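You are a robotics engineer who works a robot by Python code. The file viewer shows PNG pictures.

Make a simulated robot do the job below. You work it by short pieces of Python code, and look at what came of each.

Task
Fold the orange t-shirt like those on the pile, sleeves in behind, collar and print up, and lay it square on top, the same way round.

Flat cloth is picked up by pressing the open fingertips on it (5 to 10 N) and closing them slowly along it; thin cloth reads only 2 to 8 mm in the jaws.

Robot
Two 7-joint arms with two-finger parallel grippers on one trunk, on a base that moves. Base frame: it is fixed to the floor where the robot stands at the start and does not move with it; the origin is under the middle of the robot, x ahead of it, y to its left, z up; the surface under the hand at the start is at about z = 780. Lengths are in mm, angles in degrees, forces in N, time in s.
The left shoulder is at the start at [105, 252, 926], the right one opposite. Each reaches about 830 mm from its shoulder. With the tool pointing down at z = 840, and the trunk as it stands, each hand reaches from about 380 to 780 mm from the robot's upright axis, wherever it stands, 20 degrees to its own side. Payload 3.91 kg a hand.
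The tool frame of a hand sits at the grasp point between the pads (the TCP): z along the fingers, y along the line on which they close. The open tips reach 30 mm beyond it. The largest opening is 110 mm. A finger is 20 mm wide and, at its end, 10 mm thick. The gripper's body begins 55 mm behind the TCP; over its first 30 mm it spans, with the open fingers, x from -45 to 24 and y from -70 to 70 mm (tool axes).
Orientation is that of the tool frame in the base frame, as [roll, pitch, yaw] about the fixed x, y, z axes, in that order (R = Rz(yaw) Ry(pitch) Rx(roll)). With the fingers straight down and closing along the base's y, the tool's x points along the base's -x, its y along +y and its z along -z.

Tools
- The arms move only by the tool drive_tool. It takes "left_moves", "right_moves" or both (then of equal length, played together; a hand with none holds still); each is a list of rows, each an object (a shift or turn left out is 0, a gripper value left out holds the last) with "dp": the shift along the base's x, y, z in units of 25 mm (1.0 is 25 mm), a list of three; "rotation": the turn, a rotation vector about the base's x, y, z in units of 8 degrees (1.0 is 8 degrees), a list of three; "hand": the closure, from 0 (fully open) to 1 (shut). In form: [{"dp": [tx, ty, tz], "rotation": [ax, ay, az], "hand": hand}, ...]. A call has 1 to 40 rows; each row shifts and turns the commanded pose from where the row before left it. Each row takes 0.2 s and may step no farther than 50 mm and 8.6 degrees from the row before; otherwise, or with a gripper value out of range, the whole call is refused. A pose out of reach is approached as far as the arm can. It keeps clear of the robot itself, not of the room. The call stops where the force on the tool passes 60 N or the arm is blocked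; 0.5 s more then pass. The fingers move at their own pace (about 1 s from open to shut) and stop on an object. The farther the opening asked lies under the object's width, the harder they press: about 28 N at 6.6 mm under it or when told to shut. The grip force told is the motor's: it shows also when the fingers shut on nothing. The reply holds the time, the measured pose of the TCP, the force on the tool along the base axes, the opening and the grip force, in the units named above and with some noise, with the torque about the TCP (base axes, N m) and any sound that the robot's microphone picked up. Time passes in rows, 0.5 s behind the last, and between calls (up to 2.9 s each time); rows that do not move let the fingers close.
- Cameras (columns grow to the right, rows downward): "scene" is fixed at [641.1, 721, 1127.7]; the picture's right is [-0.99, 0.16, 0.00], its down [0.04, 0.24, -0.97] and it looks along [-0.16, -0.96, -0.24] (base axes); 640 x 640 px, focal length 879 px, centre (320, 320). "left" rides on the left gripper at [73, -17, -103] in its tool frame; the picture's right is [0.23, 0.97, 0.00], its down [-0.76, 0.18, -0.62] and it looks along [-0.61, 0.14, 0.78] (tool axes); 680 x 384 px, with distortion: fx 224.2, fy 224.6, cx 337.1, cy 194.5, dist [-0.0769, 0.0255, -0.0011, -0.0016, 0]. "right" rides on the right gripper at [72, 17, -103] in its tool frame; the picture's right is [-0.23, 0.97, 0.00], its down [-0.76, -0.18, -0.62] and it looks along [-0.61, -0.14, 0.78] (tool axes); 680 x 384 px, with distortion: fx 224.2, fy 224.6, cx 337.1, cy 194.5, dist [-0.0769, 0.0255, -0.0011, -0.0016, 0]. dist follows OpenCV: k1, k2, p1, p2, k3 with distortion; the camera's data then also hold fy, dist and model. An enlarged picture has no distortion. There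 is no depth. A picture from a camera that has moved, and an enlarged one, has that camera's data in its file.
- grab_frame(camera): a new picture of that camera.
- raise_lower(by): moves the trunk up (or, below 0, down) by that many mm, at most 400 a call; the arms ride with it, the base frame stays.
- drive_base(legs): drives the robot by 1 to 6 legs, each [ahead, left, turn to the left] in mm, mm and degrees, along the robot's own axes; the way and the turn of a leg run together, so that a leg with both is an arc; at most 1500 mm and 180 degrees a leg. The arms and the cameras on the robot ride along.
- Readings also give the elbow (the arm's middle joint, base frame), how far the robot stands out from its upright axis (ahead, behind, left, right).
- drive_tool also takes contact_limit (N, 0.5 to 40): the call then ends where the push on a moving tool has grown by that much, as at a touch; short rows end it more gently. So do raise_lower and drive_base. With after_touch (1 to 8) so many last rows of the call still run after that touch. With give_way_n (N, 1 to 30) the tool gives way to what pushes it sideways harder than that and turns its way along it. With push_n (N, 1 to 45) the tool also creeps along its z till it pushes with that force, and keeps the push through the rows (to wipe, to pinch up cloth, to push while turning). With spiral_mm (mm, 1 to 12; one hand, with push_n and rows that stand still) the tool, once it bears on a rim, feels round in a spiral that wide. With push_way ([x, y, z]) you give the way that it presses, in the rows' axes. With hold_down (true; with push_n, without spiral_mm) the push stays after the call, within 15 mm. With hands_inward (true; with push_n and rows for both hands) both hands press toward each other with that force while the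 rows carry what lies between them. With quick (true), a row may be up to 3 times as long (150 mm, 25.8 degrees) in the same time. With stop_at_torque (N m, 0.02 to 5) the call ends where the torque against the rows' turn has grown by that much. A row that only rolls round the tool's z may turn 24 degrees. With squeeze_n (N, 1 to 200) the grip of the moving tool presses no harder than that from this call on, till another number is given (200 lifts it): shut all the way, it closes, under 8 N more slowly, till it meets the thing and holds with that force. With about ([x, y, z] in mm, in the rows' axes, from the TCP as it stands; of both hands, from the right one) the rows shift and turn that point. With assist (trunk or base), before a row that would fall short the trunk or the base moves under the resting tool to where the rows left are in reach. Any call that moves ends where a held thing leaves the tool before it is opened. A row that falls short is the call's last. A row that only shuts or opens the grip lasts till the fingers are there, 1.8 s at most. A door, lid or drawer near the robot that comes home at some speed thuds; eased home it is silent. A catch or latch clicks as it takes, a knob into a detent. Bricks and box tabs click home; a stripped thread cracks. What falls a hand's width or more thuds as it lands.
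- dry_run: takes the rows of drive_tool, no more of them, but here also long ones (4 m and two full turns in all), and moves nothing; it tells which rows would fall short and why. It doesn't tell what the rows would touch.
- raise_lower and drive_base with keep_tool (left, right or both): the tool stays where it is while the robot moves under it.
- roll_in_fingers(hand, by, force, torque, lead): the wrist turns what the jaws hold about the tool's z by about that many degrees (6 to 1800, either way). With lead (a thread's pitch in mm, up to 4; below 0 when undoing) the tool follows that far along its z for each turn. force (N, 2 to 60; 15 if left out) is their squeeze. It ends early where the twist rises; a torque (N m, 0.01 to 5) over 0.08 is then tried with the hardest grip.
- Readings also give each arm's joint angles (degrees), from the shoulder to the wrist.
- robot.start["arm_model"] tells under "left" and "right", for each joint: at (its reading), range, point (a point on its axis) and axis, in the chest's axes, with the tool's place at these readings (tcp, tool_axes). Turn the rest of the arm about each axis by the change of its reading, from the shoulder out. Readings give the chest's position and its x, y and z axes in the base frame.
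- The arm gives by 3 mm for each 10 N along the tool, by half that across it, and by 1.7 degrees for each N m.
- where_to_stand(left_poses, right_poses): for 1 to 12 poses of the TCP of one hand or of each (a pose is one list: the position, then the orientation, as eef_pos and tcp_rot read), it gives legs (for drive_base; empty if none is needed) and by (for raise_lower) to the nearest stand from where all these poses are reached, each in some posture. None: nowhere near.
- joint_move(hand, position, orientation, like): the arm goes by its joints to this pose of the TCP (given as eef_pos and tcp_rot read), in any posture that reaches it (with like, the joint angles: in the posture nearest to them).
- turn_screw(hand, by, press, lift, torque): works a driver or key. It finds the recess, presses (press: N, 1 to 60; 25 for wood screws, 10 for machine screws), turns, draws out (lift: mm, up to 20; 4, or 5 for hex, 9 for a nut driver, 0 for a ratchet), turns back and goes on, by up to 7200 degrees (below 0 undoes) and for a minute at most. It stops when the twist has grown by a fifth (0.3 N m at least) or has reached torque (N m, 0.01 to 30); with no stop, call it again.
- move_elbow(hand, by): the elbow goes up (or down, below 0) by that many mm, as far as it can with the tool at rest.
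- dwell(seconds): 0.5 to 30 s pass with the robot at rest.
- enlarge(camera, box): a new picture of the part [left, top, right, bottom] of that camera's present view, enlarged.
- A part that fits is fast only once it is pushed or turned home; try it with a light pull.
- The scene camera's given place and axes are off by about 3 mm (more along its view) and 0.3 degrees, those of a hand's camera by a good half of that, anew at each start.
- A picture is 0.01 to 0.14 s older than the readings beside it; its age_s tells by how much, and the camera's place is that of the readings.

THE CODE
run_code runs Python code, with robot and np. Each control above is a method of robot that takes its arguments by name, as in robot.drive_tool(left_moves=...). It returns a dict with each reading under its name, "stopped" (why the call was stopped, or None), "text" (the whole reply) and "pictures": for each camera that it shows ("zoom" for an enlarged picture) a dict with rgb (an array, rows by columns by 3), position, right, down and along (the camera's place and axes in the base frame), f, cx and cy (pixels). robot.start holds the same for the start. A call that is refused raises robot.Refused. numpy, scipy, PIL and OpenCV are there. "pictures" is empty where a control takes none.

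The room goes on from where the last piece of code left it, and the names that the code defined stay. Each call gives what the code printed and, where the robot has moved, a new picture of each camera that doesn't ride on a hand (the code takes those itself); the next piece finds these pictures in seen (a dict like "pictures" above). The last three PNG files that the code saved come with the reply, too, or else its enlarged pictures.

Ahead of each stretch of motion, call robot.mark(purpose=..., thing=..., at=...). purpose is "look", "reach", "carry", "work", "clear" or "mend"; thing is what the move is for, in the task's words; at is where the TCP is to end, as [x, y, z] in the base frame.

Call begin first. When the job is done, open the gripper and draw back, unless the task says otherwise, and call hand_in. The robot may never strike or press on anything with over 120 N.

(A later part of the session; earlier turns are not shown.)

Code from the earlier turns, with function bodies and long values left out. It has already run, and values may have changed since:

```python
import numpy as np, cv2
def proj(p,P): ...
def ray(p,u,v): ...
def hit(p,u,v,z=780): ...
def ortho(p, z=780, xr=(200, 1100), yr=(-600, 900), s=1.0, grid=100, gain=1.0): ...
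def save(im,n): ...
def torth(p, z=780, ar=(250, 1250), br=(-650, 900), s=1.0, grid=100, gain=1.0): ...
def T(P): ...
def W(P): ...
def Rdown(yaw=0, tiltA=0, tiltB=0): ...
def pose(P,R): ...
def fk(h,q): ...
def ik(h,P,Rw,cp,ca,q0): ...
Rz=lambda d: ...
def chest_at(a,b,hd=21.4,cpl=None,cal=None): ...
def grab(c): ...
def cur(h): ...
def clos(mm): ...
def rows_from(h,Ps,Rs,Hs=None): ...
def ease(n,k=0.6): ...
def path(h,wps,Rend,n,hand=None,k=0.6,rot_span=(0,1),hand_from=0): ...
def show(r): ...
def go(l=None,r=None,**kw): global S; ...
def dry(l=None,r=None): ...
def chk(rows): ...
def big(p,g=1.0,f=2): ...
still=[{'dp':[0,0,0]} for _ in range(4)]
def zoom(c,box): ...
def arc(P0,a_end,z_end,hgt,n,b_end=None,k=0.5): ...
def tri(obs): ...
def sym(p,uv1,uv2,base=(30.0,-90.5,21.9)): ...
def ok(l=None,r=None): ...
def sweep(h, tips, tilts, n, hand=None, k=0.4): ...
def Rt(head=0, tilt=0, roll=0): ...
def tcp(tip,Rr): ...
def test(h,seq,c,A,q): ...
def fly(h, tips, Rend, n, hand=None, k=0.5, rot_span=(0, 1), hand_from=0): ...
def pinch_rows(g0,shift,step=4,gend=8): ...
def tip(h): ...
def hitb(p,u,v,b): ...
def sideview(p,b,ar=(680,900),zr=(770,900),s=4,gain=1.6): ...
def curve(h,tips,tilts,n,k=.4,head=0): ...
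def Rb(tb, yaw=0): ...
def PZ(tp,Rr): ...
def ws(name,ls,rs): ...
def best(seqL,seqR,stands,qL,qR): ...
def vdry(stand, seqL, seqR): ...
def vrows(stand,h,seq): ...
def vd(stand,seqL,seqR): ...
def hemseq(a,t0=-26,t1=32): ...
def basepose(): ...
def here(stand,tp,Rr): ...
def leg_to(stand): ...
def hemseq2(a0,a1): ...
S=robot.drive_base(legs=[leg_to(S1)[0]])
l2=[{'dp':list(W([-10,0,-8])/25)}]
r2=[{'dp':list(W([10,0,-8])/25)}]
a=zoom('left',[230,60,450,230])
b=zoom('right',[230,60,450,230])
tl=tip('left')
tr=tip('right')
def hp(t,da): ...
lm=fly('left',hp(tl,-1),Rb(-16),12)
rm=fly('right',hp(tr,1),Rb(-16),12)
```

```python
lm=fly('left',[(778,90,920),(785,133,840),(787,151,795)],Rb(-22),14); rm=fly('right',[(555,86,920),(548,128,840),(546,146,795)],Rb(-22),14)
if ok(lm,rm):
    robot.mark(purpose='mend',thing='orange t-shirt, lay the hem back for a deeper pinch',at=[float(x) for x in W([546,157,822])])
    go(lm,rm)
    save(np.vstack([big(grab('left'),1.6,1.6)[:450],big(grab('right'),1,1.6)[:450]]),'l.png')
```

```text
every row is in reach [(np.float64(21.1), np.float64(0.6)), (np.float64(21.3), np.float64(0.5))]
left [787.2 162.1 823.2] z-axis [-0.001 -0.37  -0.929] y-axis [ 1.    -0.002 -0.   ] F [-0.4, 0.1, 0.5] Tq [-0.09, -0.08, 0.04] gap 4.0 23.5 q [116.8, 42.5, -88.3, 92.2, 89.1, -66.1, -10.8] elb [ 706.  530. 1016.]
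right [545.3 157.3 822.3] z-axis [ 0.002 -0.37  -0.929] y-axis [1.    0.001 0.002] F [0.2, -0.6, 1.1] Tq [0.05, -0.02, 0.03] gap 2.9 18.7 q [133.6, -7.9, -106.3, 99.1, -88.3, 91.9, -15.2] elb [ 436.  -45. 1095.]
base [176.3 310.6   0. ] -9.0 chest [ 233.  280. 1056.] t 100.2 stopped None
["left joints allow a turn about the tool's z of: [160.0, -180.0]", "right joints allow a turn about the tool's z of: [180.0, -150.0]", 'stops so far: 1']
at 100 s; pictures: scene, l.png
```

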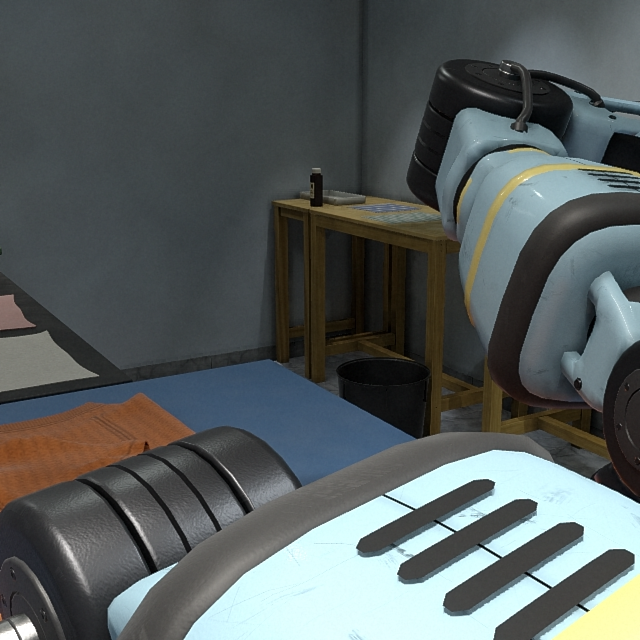

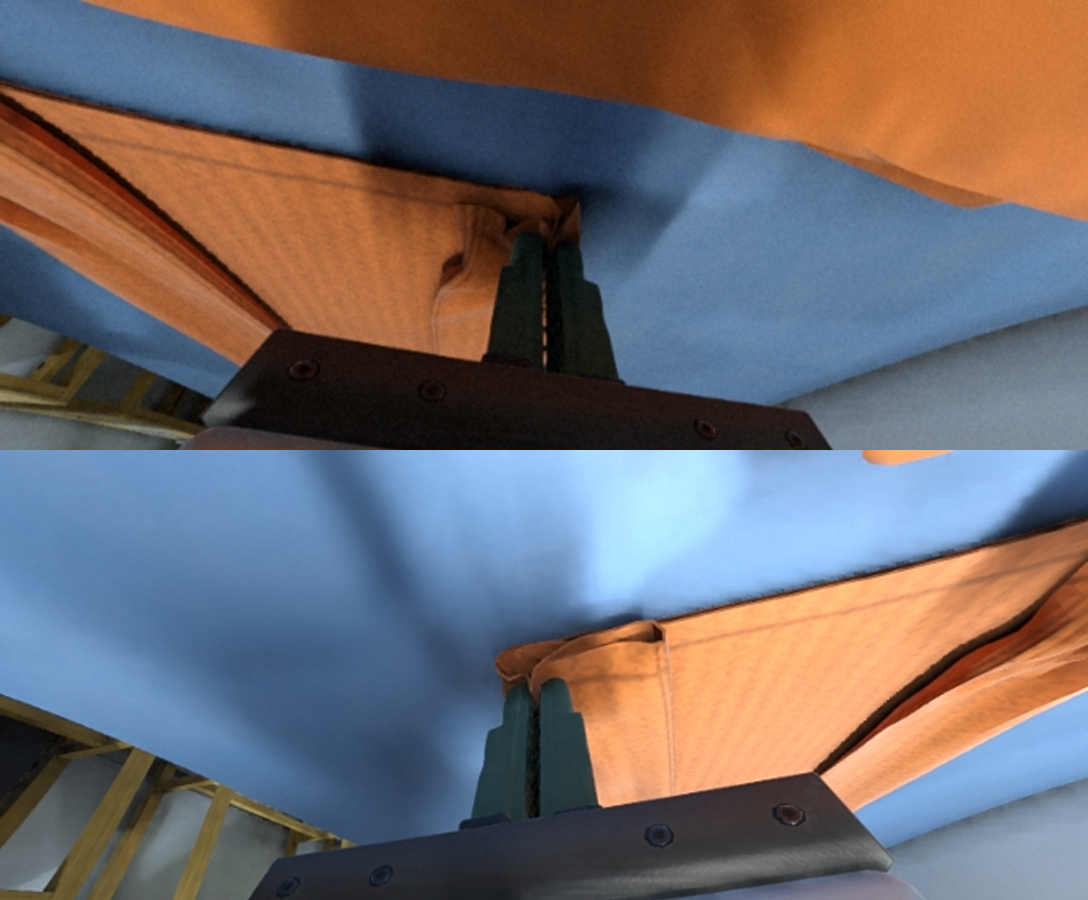

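```python
def open_rows(gs,shift):
    d=W(np.array(shift,float))/25/len(gs)
    return [{'dp':[float(x) for x in d],'hand':clos(g)} for g in gs]
lm=fly('left',[(786,151,791)],None,1)+open_rows([14,24,34,44],[-20,0,0]); rm=fly('right',[(547,146,791)],None,1)+open_rows([14,24,34,44],[20,0,0])
go(lm,rm)
def Ry(yaw): return Rdown(yaw)
lm=fly('left',[(767,150,825),(768,140,870)],Rdown(-180),15,clos(58),k=.4,rot_span=(.08,1),hand_from=4); rm=fly('right',[(566,145,825),(566,136,870)],Rdown(-180),15,clos(58),k=.4,rot_span=(.08,1),hand_from=4)
print(ok(lm,rm))
save(np.vstack([big(grab('left'),1.6,1.6)[:450],big(grab('right'),1,1.6)[:450]]),'l.png')
```

```text
left [765.8 163.  818.5] z-axis [ 0.002 -0.371 -0.928] y-axis [1.    0.001 0.002] F [-0.2, 0.8, 0.3] Tq [-0.1, -0.03, 0.03] gap 43.9 0.1 q [116.1, 43.4, -88.6, 97.1, 86.7, -65.5, -6.4] elb [ 705.  536. 1013.]
right [567.5 157.3 818.6] z-axis [ 0.    -0.37  -0.929] y-axis [ 1. -0.  0.] F [-0.2, -0.3, 0.3] Tq [0.01, -0.02, 0.01] gap 43.6 0.1 q [132.7, -9.4, -106.8, 93.6, -88.7, 91.8, -19.1] elb [ 439.  -37. 1089.]
base [176.3 310.6   0. ] -9.0 chest [ 233.  280. 1056.] t 101.7 stopped None
["left joints allow a turn about the tool's z of: [160.0, -180.0]", "right joints allow a turn about the tool's z of: [190.0, -150.0]", 'stops so far: 1']
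every row is in reach [(np.float64(7.0), np.float64(8.2)), (np.float64(6.9), np.float64(8.2))]
True
at 102 s; pictures: scene, l.png
```

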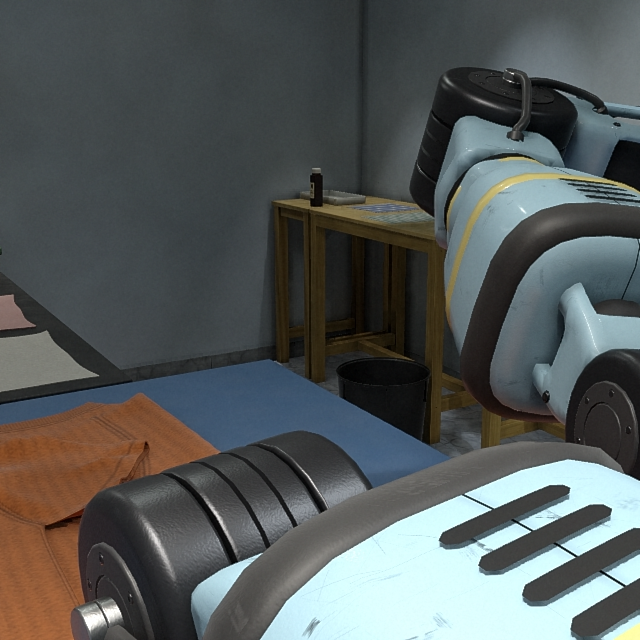

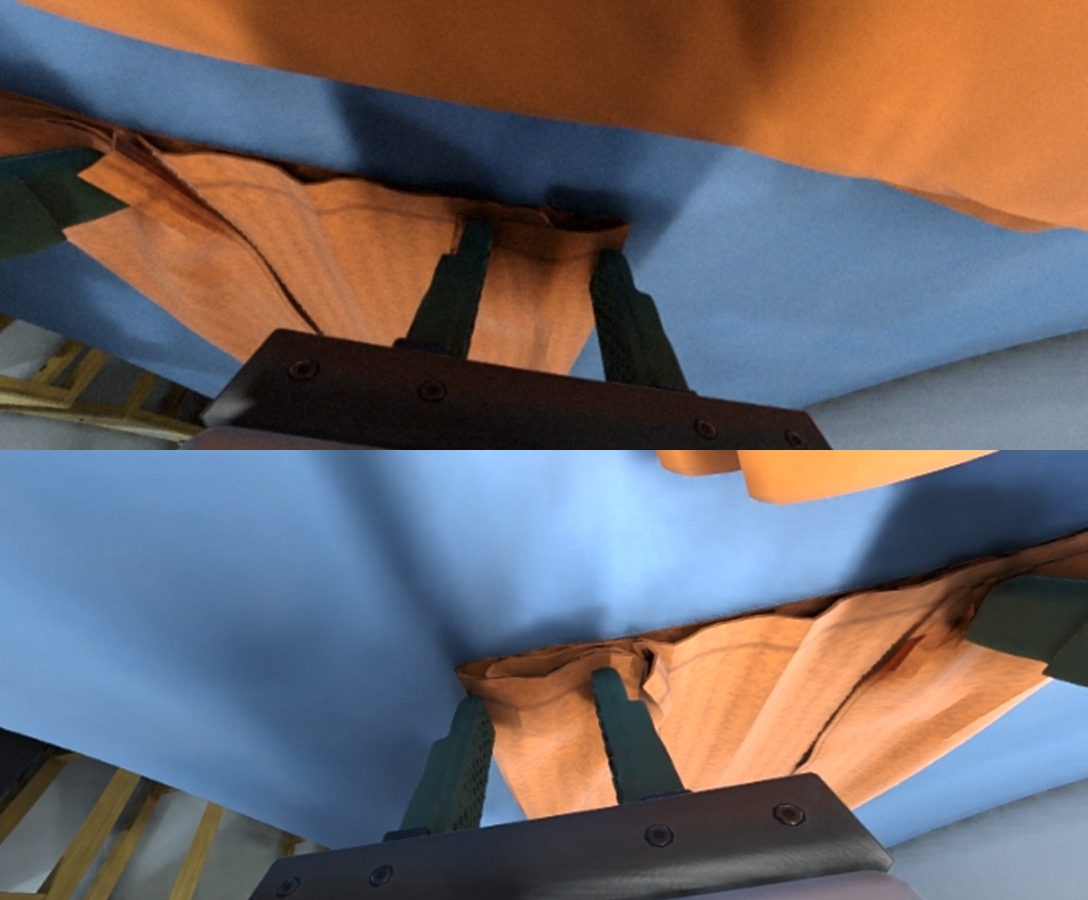

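```python
robot.mark(purpose='reach',thing='orange t-shirt, hem corners',at=[float(x) for x in W([566,130,815])])
go(lm,rm)
pL15=grab('left'); pR15=grab('right')
save(np.hstack([torth(pL15,z=785,ar=(480,880),br=(-160,240),s=1.9,grid=20,gain=1.6),torth(pR15,z=785,ar=(480,880),br=(-160,240),s=1.9,grid=20)]),'o.png')
save(np.vstack([big(pL15,1.6,1.6)[:450],big(pR15,1,1.6)[:450]]),'l.png')
```

```text
left [768.  139.5 899.5] z-axis [-0.003 -0.    -1.   ] y-axis [ 0. -1.  0.] F [-0.8, 0.3, 0.1] Tq [-0.06, -0.1, 0.04] gap 58.0 0.0 q [127.6, 27.2, -89.5, 80.3, 93.6, -93.2, -96.3] elb [ 705.  441. 1071.]
right [565.8 136.1 900.8] z-axis [ 0.002 -0.007 -1.   ] y-axis [-0.004 -1.     0.007] F [-0.3, -0.3, 0.1] Tq [0.05, -0.04, 0.01] gap 57.6 0.0 q [137.3, 6.7, -96.9, 100.6, -77.3, 82.8, 61.9] elb [ 395. -118. 1124.]
base [176.3 310.7   0. ] -9.0 chest [ 233.  280. 1057.] t 105.3 stopped None
["left joints allow a turn about the tool's z of: [70.0, -270.0]", "right joints allow a turn about the tool's z of: [130.0, -230.0]", 'stops so far: 1']
at 105 s; pictures: scene, o.png, l.png
```

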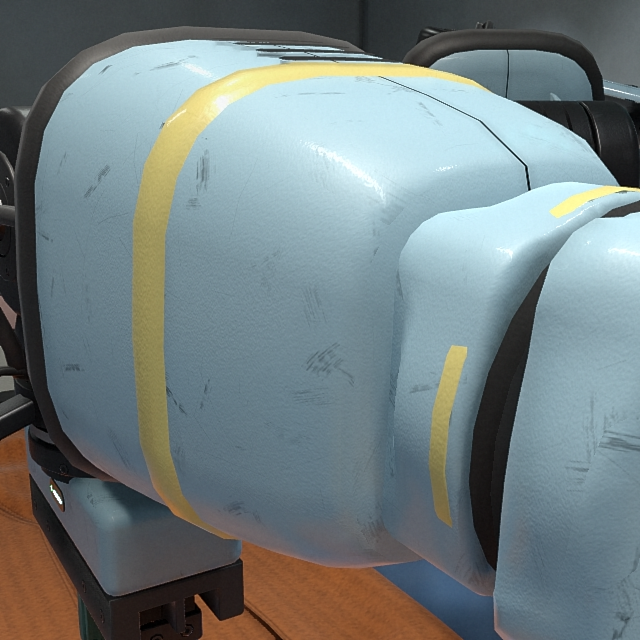

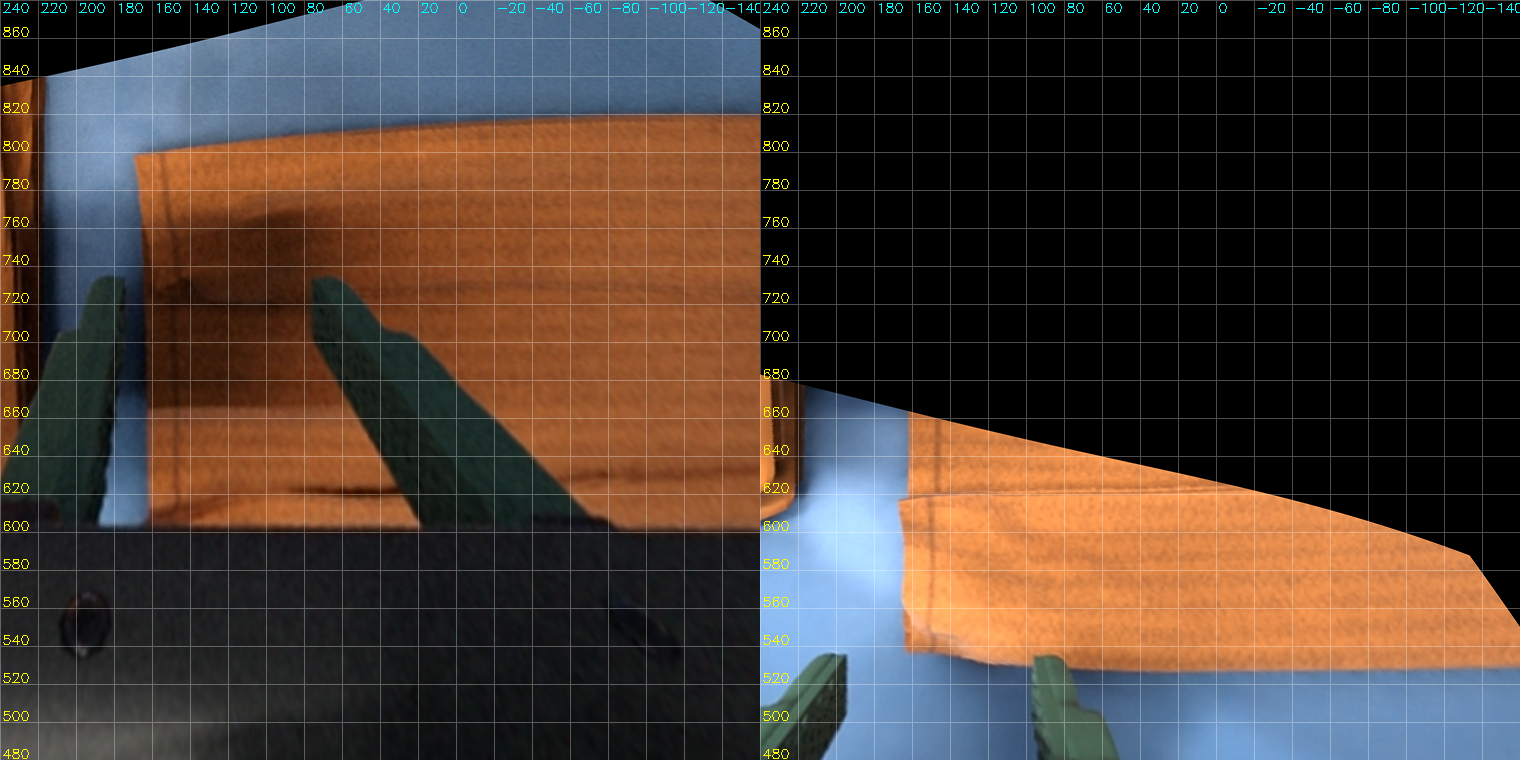

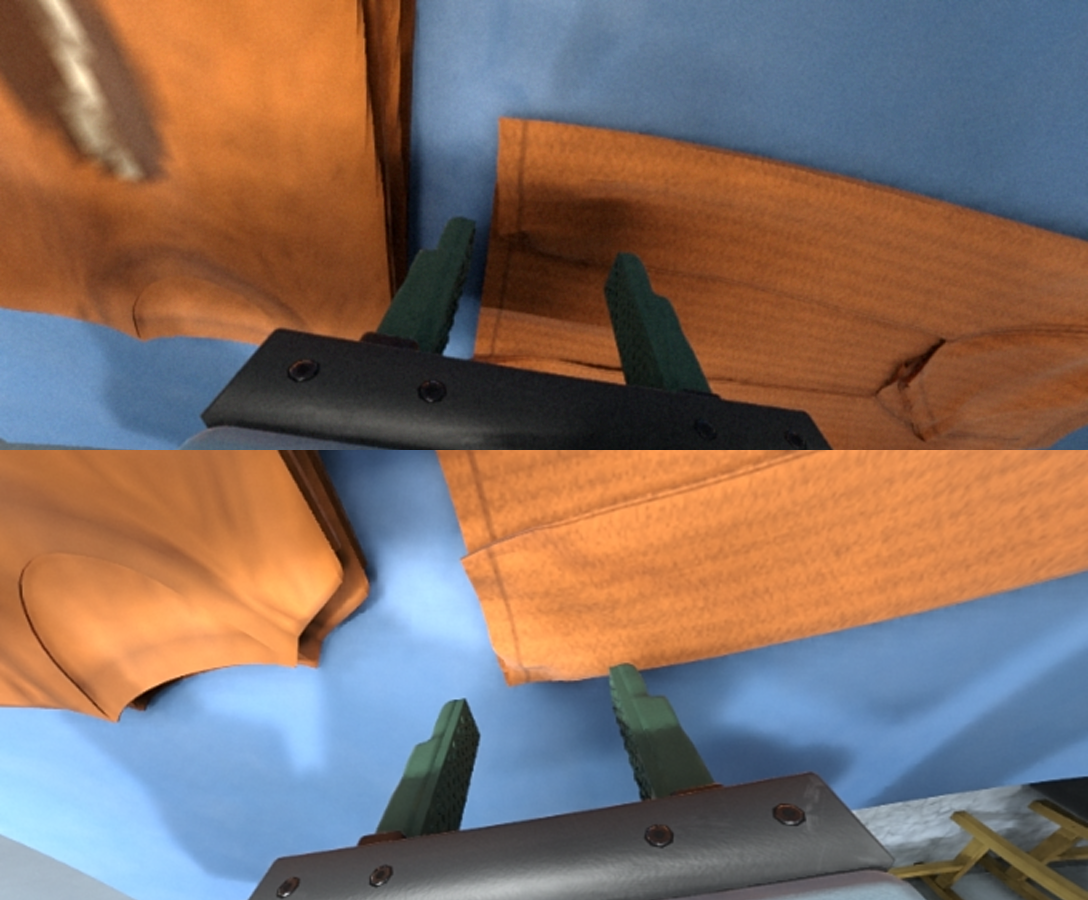

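```python
lm=fly('left',[(766,127,791)],Rdown(-180),5,clos(58)); rm=fly('right',[(568,125,791)],Rdown(-180),5,clos(58))
l2=[{'dp':list(W([0,-24,-7])/25)}]
if ok(lm+l2,rm+l2):
    go(lm,rm)
    robot.mark(purpose='work',thing='orange t-shirt, pinch the hem corners',at=[float(x) for x in W([568,101,813])])
    st6=[{'dp':[0,0,0]}]*6
    go(st6+pinch_rows(58,[0,-24,0],step=5,gend=13),st6+pinch_rows(58,[0,-24,0],step=5,gend=13),push_n=8)
    a=zoom('left',[230,60,450,230]); b=zoom('right',[230,60,450,230])
    save(np.vstack([big(a,1.7,1.5),big(b,1,1.5)]),'z.png')
```

```text
every row is in reach [(np.float64(25.0), np.float64(0.1)), (np.float64(25.0), np.float64(0.1))]
left [765.5 127.6 820.9] z-axis [-0.002 -0.    -1.   ] y-axis [ 0.002 -1.     0.   ] F [-0.9, 0.1, 0.5] Tq [-0.02, -0.11, 0.05] gap 58.0 0.0 q [121.5, 25.2, -93.4, 78.5, 89.4, -85.7, -96.0] elb [ 704.  429. 1035.]
right [567.4 124.7 820.4] z-axis [-0.002  0.002 -1.   ] y-axis [-0.002 -1.    -0.002] F [-0.2, -0.4, 1.1] Tq [0.03, -0.02, 0.01] gap 57.6 0.1 q [130.1, 7.3, -103.3, 100.8, -85.4, 76.5, 61.8] elb [ 400. -126. 1079.]
base [176.3 310.6   0. ] -9.0 chest [ 233.  281. 1057.] t 106.8 stopped None
["left joints allow a turn about the tool's z of: [70.0, -260.0]", "right joints allow a turn about the tool's z of: [110.0, -230.0]", 'stops so far: 1']
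left [766.4 104.6 813.2] z-axis [ 0.003 -0.003 -1.   ] y-axis [-0.002 -1.     0.003] F [-1.9, 2.7, 8.4] Tq [0.02, -0.14, 0.02] gap 9.0 15.4 q [120.3, 20.8, -93.0, 72.9, 88.4, -85.2, -97.4] elb [ 698.  404. 1028.]
right [568.3 102.6 812.7] z-axis [-0.005  0.007 -1.   ] y-axis [ 0.007 -1.    -0.007] F [-1.7, 1.8, 8.9] Tq [0.06, 0.06, -0.01] gap 7.6 13.6 q [129.2, 10.3, -103.9, 100.8, -86.0, 76.1, 58.4] elb [ 390. -140. 1073.]
base [176.3 310.7   0. ] -9.0 chest [ 232.  281. 1057.] t 110.6 stopped None
["left joints allow a turn about the tool's z of: [70.0, -270.0]", "right joints allow a turn about the tool's z of: [110.0, -230.0]", 'stops so far: 1']
at 111 s; pictures: scene, z.png
```

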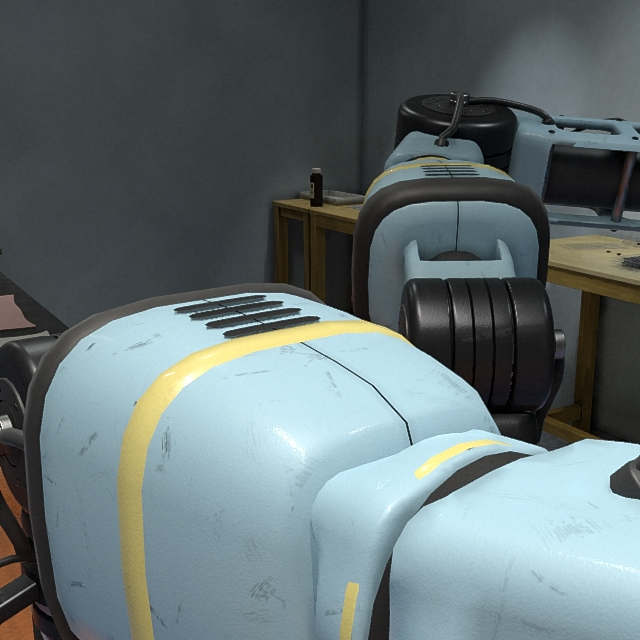

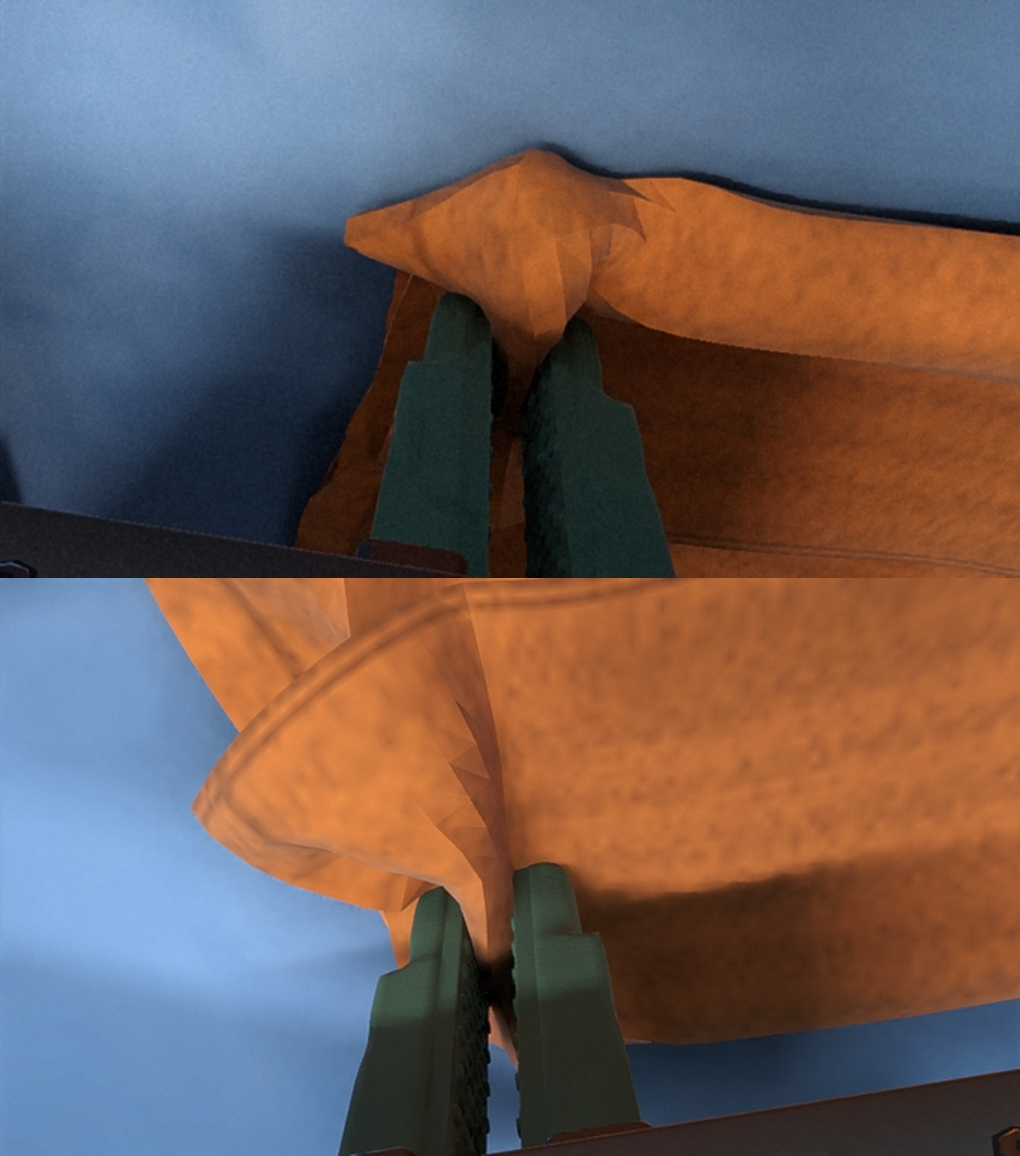

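```python
def hs(a,off=0):
    R_=Rdown(-180)
    return [((a,103,800),R_),((a,65,890),R_),((a,-10,985),R_),((a,-70,900),R_),((a,-120,812),R_)]
for bb in(310,230,190,160,130):
    print(bb,vd((176,bb,-30.4),hs(765),hs(569)))
```

```text
310 l:row 3, 4, 5 (row 3: the arm is stretched; short by 20.0
230 l:row 5 (row 5: the arm is stretched; short by 42.0
190 OK
160 OK
130 OK
at 111 s; pictures: scene
```

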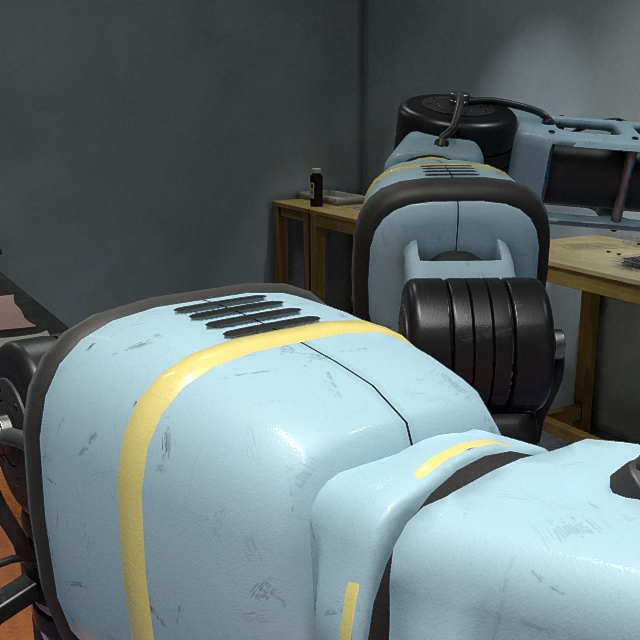

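```python
lm=fly('left',[(766,98,815),(765,70,875)],Rdown(-180),7); rm=fly('right',[(568,96,815),(569,68,875)],Rdown(-180),7)
if ok(lm,rm):
    robot.mark(purpose='work',thing='orange t-shirt, fold the hem up to the shoulders',at=[float(x) for x in W([569,-465,842])])
    go(lm,rm)
    save(np.vstack([big(grab('left'),1.6,1.6)[:450],big(grab('right'),1,1.6)[:450]]),'l.png')
```

```text
every row is in reach [(np.float64(17.9), np.float64(0.1)), (np.float64(18.0), np.float64(0.1))]
left [765.4  68.9 901.6] z-axis [ 0.005  0.002 -1.   ] y-axis [ 0.005 -1.    -0.002] F [-0.7, 0.3, 0.3] Tq [-0.07, -0.09, 0.01] gap 8.6 15.1 q [127.0, 13.9, -88.1, 63.9, 91.8, -94.2, -99.1] elb [ 685.  366. 1068.]
right [569.   66.2 901.7] z-axis [-0.002 -0.003 -1.   ] y-axis [-0.005 -1.     0.003] F [-0.1, -0.2, 0.0] Tq [0.03, -0.01, -0.01] gap 7.6 12.4 q [136.6, 16.0, -97.4, 101.5, -78.2, 84.2, 53.9] elb [ 364. -162. 1118.]
base [176.3 310.6   0. ] -9.0 chest [ 233.  280. 1057.] t 113.0 stopped None
["left joints allow a turn about the tool's z of: [70.0, -270.0]", "right joints allow a turn about the tool's z of: [120.0, -220.0]", 'stops so far: 1']
at 113 s; pictures: scene, l.png
```

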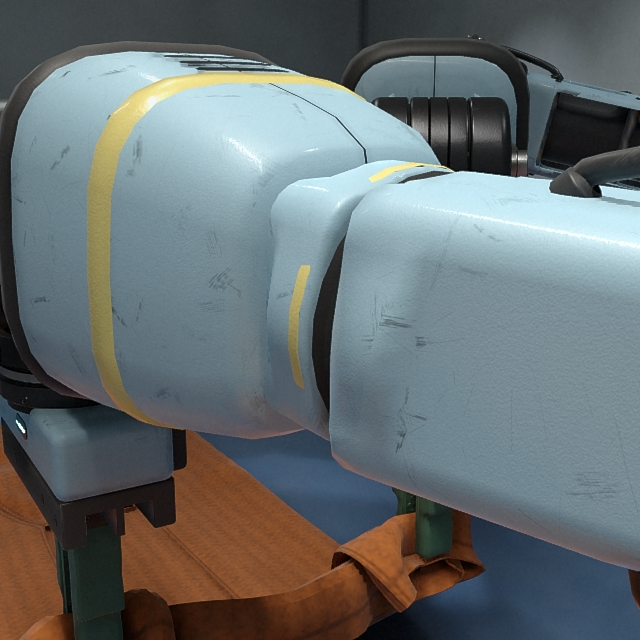

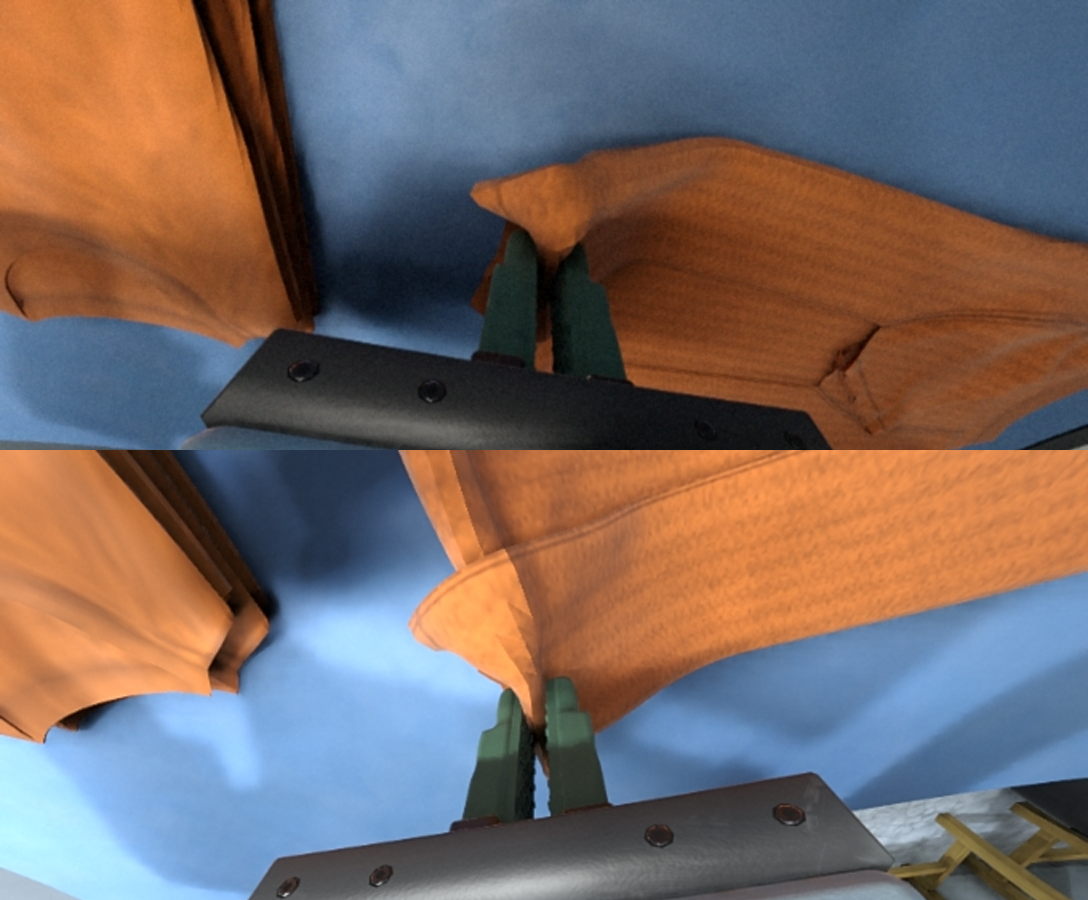

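```python
S=robot.drive_base(legs=[leg_to((176,140,-30.4))[0]],keep_tool='both'); show(S)
lm=fly('left',[(765,35,945),(765,-25,1005)],Rdown(-180),7); rm=fly('right',[(569,33,945),(569,-27,1005)],Rdown(-180),7)
if S['stopped'] is None and ok(lm,rm):
    go(lm,rm)
    save(np.vstack([big(grab('left'),1.6,1.6)[:450],big(grab('right'),1,1.6)[:450]]),'l.png')
```

```text
left [765.   68.6 901.1] z-axis [-0.005  0.005 -1.   ] y-axis [ 0.005 -1.    -0.005] F [-0.5, -0.1, 0.4] Tq [-0.01, -0.06, 0.02] gap 8.6 15.1 q [128.3, 44.2, -88.4, 97.7, 94.3, -94.8, -95.7] elb [ 704.  369. 1065.]
right [568.4  65.9 901.6] z-axis [-0.002 -0.003 -1.   ] y-axis [-0.003 -1.     0.003] F [0.1, -0.2, 0.0] Tq [0.05, 0.0, -0.01] gap 7.6 12.5 q [138.0, -8.5, -94.5, 92.2, -75.6, 83.1, 69.1] elb [ 431. -209. 1122.]
base [177.9 141.6   0. ] -9.2 chest [ 233.  109. 1054.] t 117.1 stopped None
['stops so far: 1']
every row is in reach [(np.float64(29.2), np.float64(0.1)), (np.float64(29.0), np.float64(0.1))]
left [ 764.6  -25.  1035.1] z-axis [-0.     0.002 -1.   ] y-axis [ 0.005 -1.    -0.002] F [-0.8, 0.2, 0.0] Tq [-0.05, -0.1, 0.01] gap 8.6 14.5 q [142.0, 24.5, -87.9, 73.0, 103.6, -104.2, -98.9] elb [ 688.  263. 1143.]
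right [ 568.9  -27.  1035.2] z-axis [-0.002 -0.002 -1.   ] y-axis [-0.003 -1.     0.002] F [0.0, 0.0, -0.2] Tq [0.01, -0.01, 0.0] gap 7.6 12.4 q [146.8, 4.8, -84.5, 90.6, -66.4, 96.8, 58.2] elb [ 385. -270. 1177.]
base [177.9 141.5   0. ] -9.2 chest [ 233.  109. 1053.] t 119.1 stopped None
["left joints allow a turn about the tool's z of: [70.0, -280.0]", "right joints allow a turn about the tool's z of: [120.0, -230.0]", 'stops so far: 1']
at 119 s; pictures: scene, l.png
```

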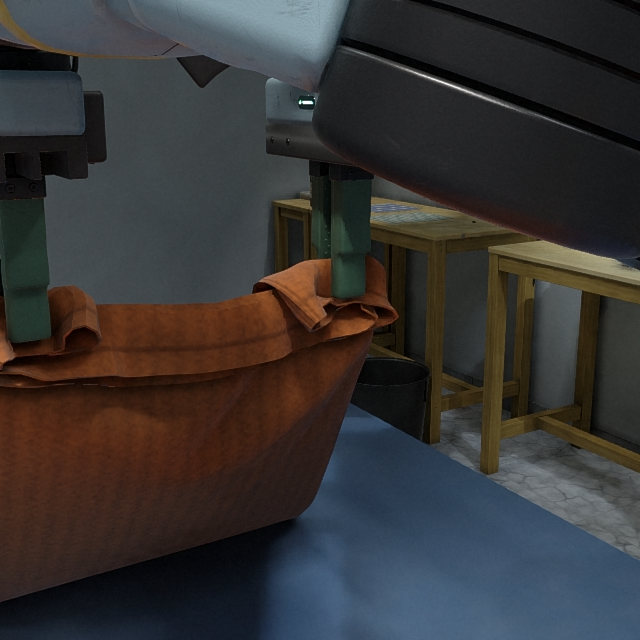

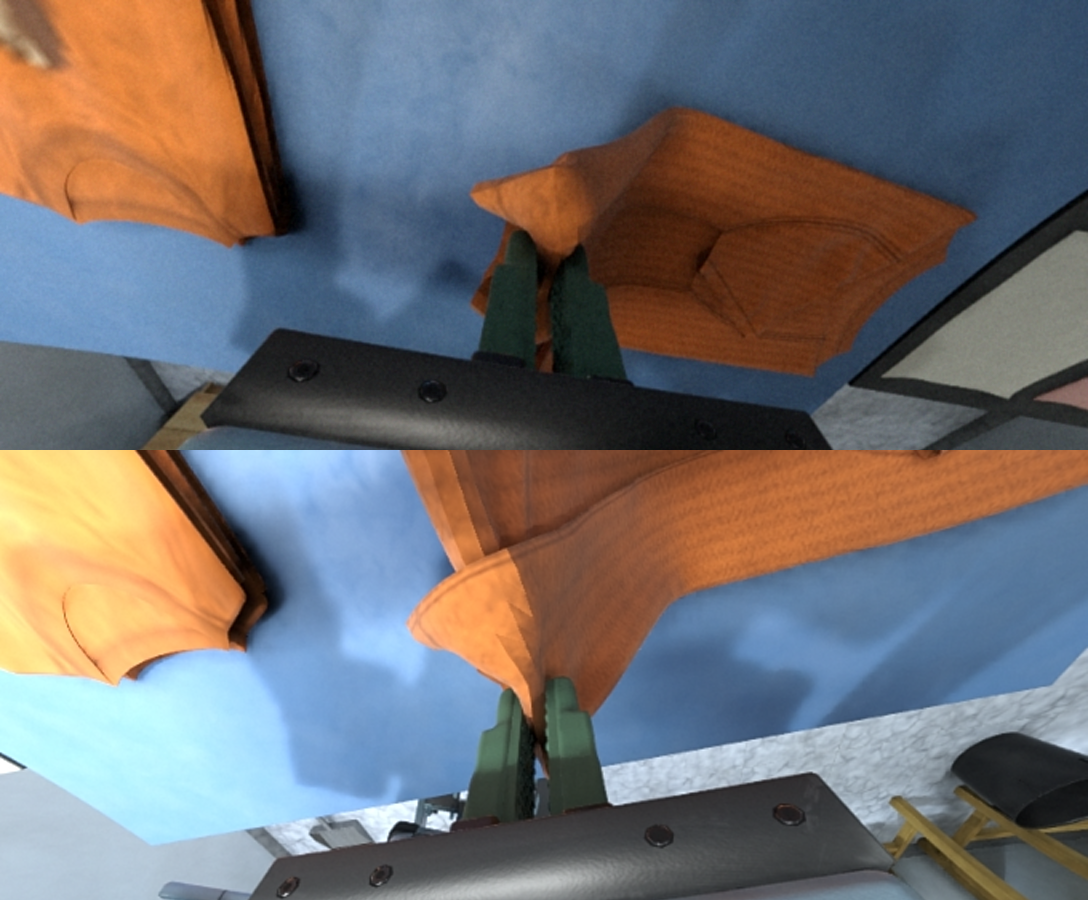

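```python
a0,b0,h0=basepose()
S=robot.drive_base(legs=[leg_to((a0+2,b0-310,h0))[0]]); show(S)
pL16=grab('left'); pR16=grab('right')
save(np.vstack([big(pL16,1.6,1.6)[:450],big(pR16,1,1.6)[:450]]),'l.png')
save(torth(pL16,z=785,ar=(480,880),br=(-620,0),s=2,grid=20,gain=1.6),'o.png')
```

```text
left [ 771.4 -334.2 1035.1] z-axis [ 0.002  0.    -1.   ] y-axis [ 0.007 -1.     0.   ] F [-1.0, 0.2, 0.2] Tq [-0.02, -0.11, 0.01] gap 8.6 14.9 q [141.9, 24.6, -87.8, 73.0, 103.5, -104.1, -98.9] elb [ 695.  -47. 1143.]
right [ 575.6 -336.2 1034.8] z-axis [-0.002 -0.003 -1.   ] y-axis [-0.002 -1.     0.003] F [-0.1, -0.2, 0.2] Tq [0.06, 0.0, -0.01] gap 7.6 12.0 q [146.8, 4.7, -84.5, 90.6, -66.4, 96.8, 58.3] elb [ 392. -580. 1177.]
base [ 185.5 -166.4    0. ] -8.9 chest [ 239. -201. 1053.] t 122.5 stopped None
['stops so far: 1']
at 123 s; pictures: scene, l.png, o.png
```

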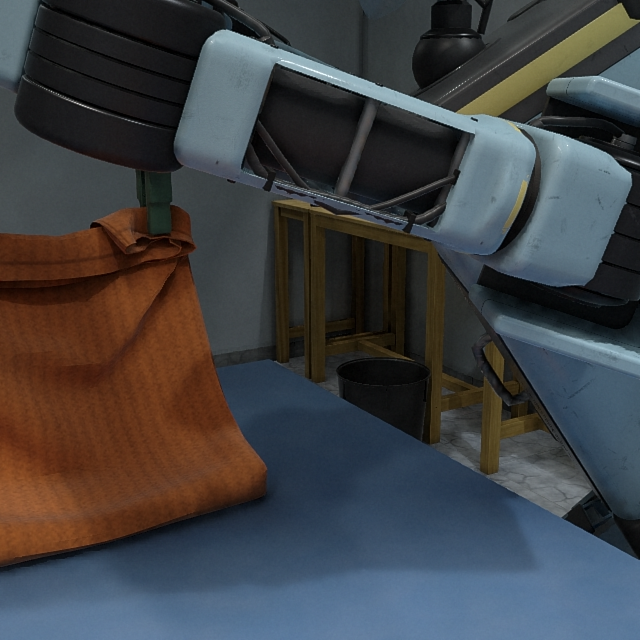

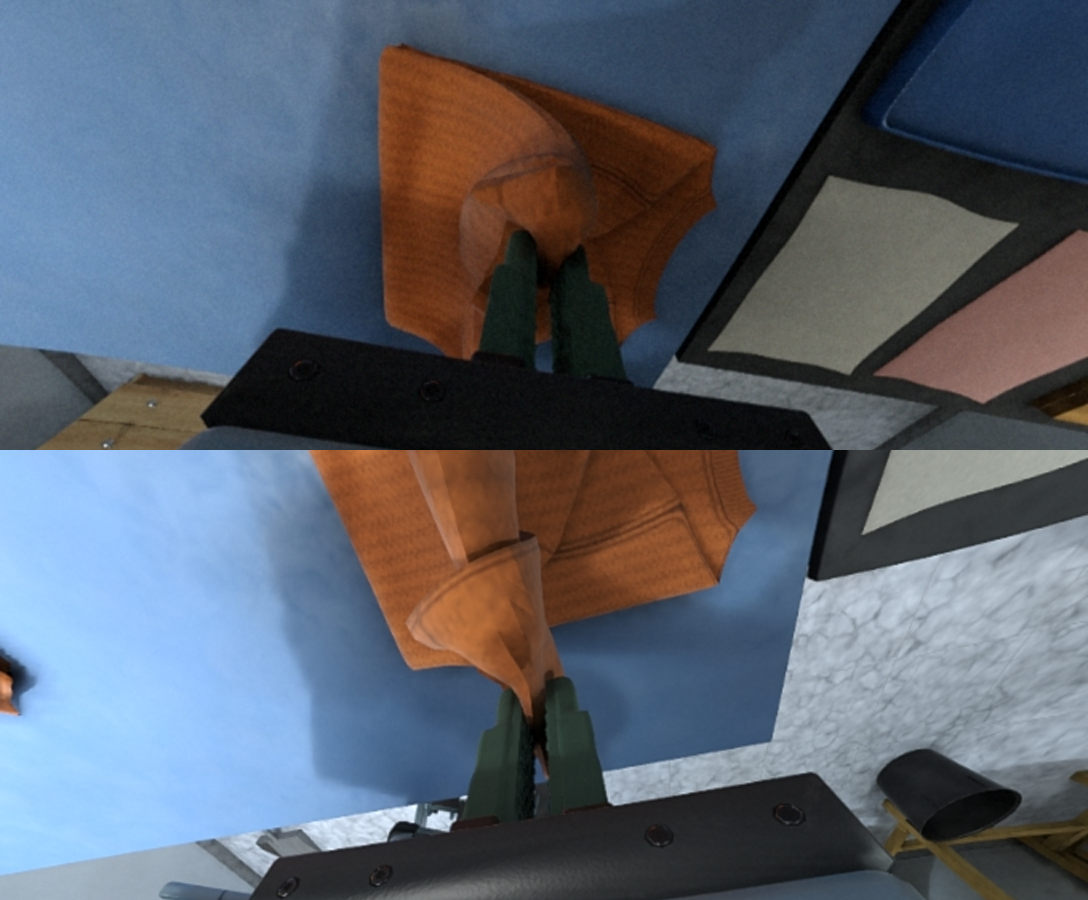

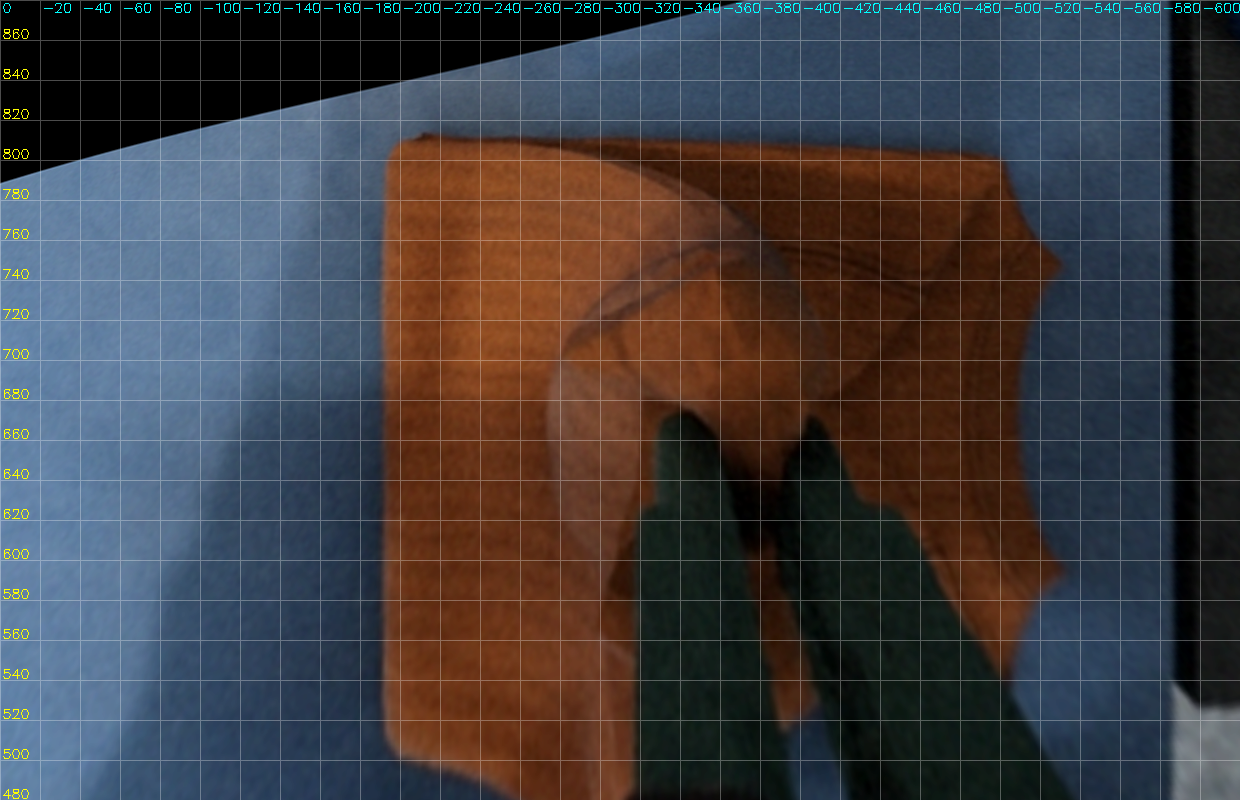

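```python
lm=fly('left',[(769,-400,925),(768,-440,850),(768,-452,815)],Rdown(-180),12); rm=fly('right',[(573,-402,925),(572,-442,850),(572,-454,815)],Rdown(-180),12)
if ok(lm,rm):
    go(lm,rm)
    pL17=grab('left'); pR17=grab('right')
    save(np.vstack([big(pL17,1.6,1.6)[:450],big(pR17,1,1.6)[:450]]),'l.png')
    save(big(zoom('scene',[0,330,320,600]),1.3,1.5),'s.png')
```

```text
every row is in reach [(np.float64(24.0), np.float64(0.0)), (np.float64(24.0), np.float64(0.0))]
left [ 767.8 -453.1  845. ] z-axis [-0. -0. -1.] y-axis [-0.002 -1.     0.   ] F [-0.4, 0.1, 1.0] Tq [-0.03, -0.06, 0.02] gap 8.6 15.0 q [124.2, 5.4, -93.2, 52.3, 92.5, -88.1, -102.9] elb [ 670. -161. 1044.]
right [ 571.9 -455.4  844.9] z-axis [ 0.002  0.003 -1.   ] y-axis [-0.003 -1.    -0.003] F [-0.1, -0.2, 0.4] Tq [0.04, 0.02, -0.01] gap 7.6 12.6 q [129.3, 21.8, -98.0, 103.1, -86.0, 82.9, 50.6] elb [ 354. -673. 1070.]
base [ 185.5 -166.8    0. ] -8.9 chest [ 240. -203. 1052.] t 126.2 stopped None
["left joints allow a turn about the tool's z of: [60.0, -270.0]", "right joints allow a turn about the tool's z of: [120.0, -220.0]", 'stops so far: 1']
at 126 s; pictures: scene, l.png, s.png
```

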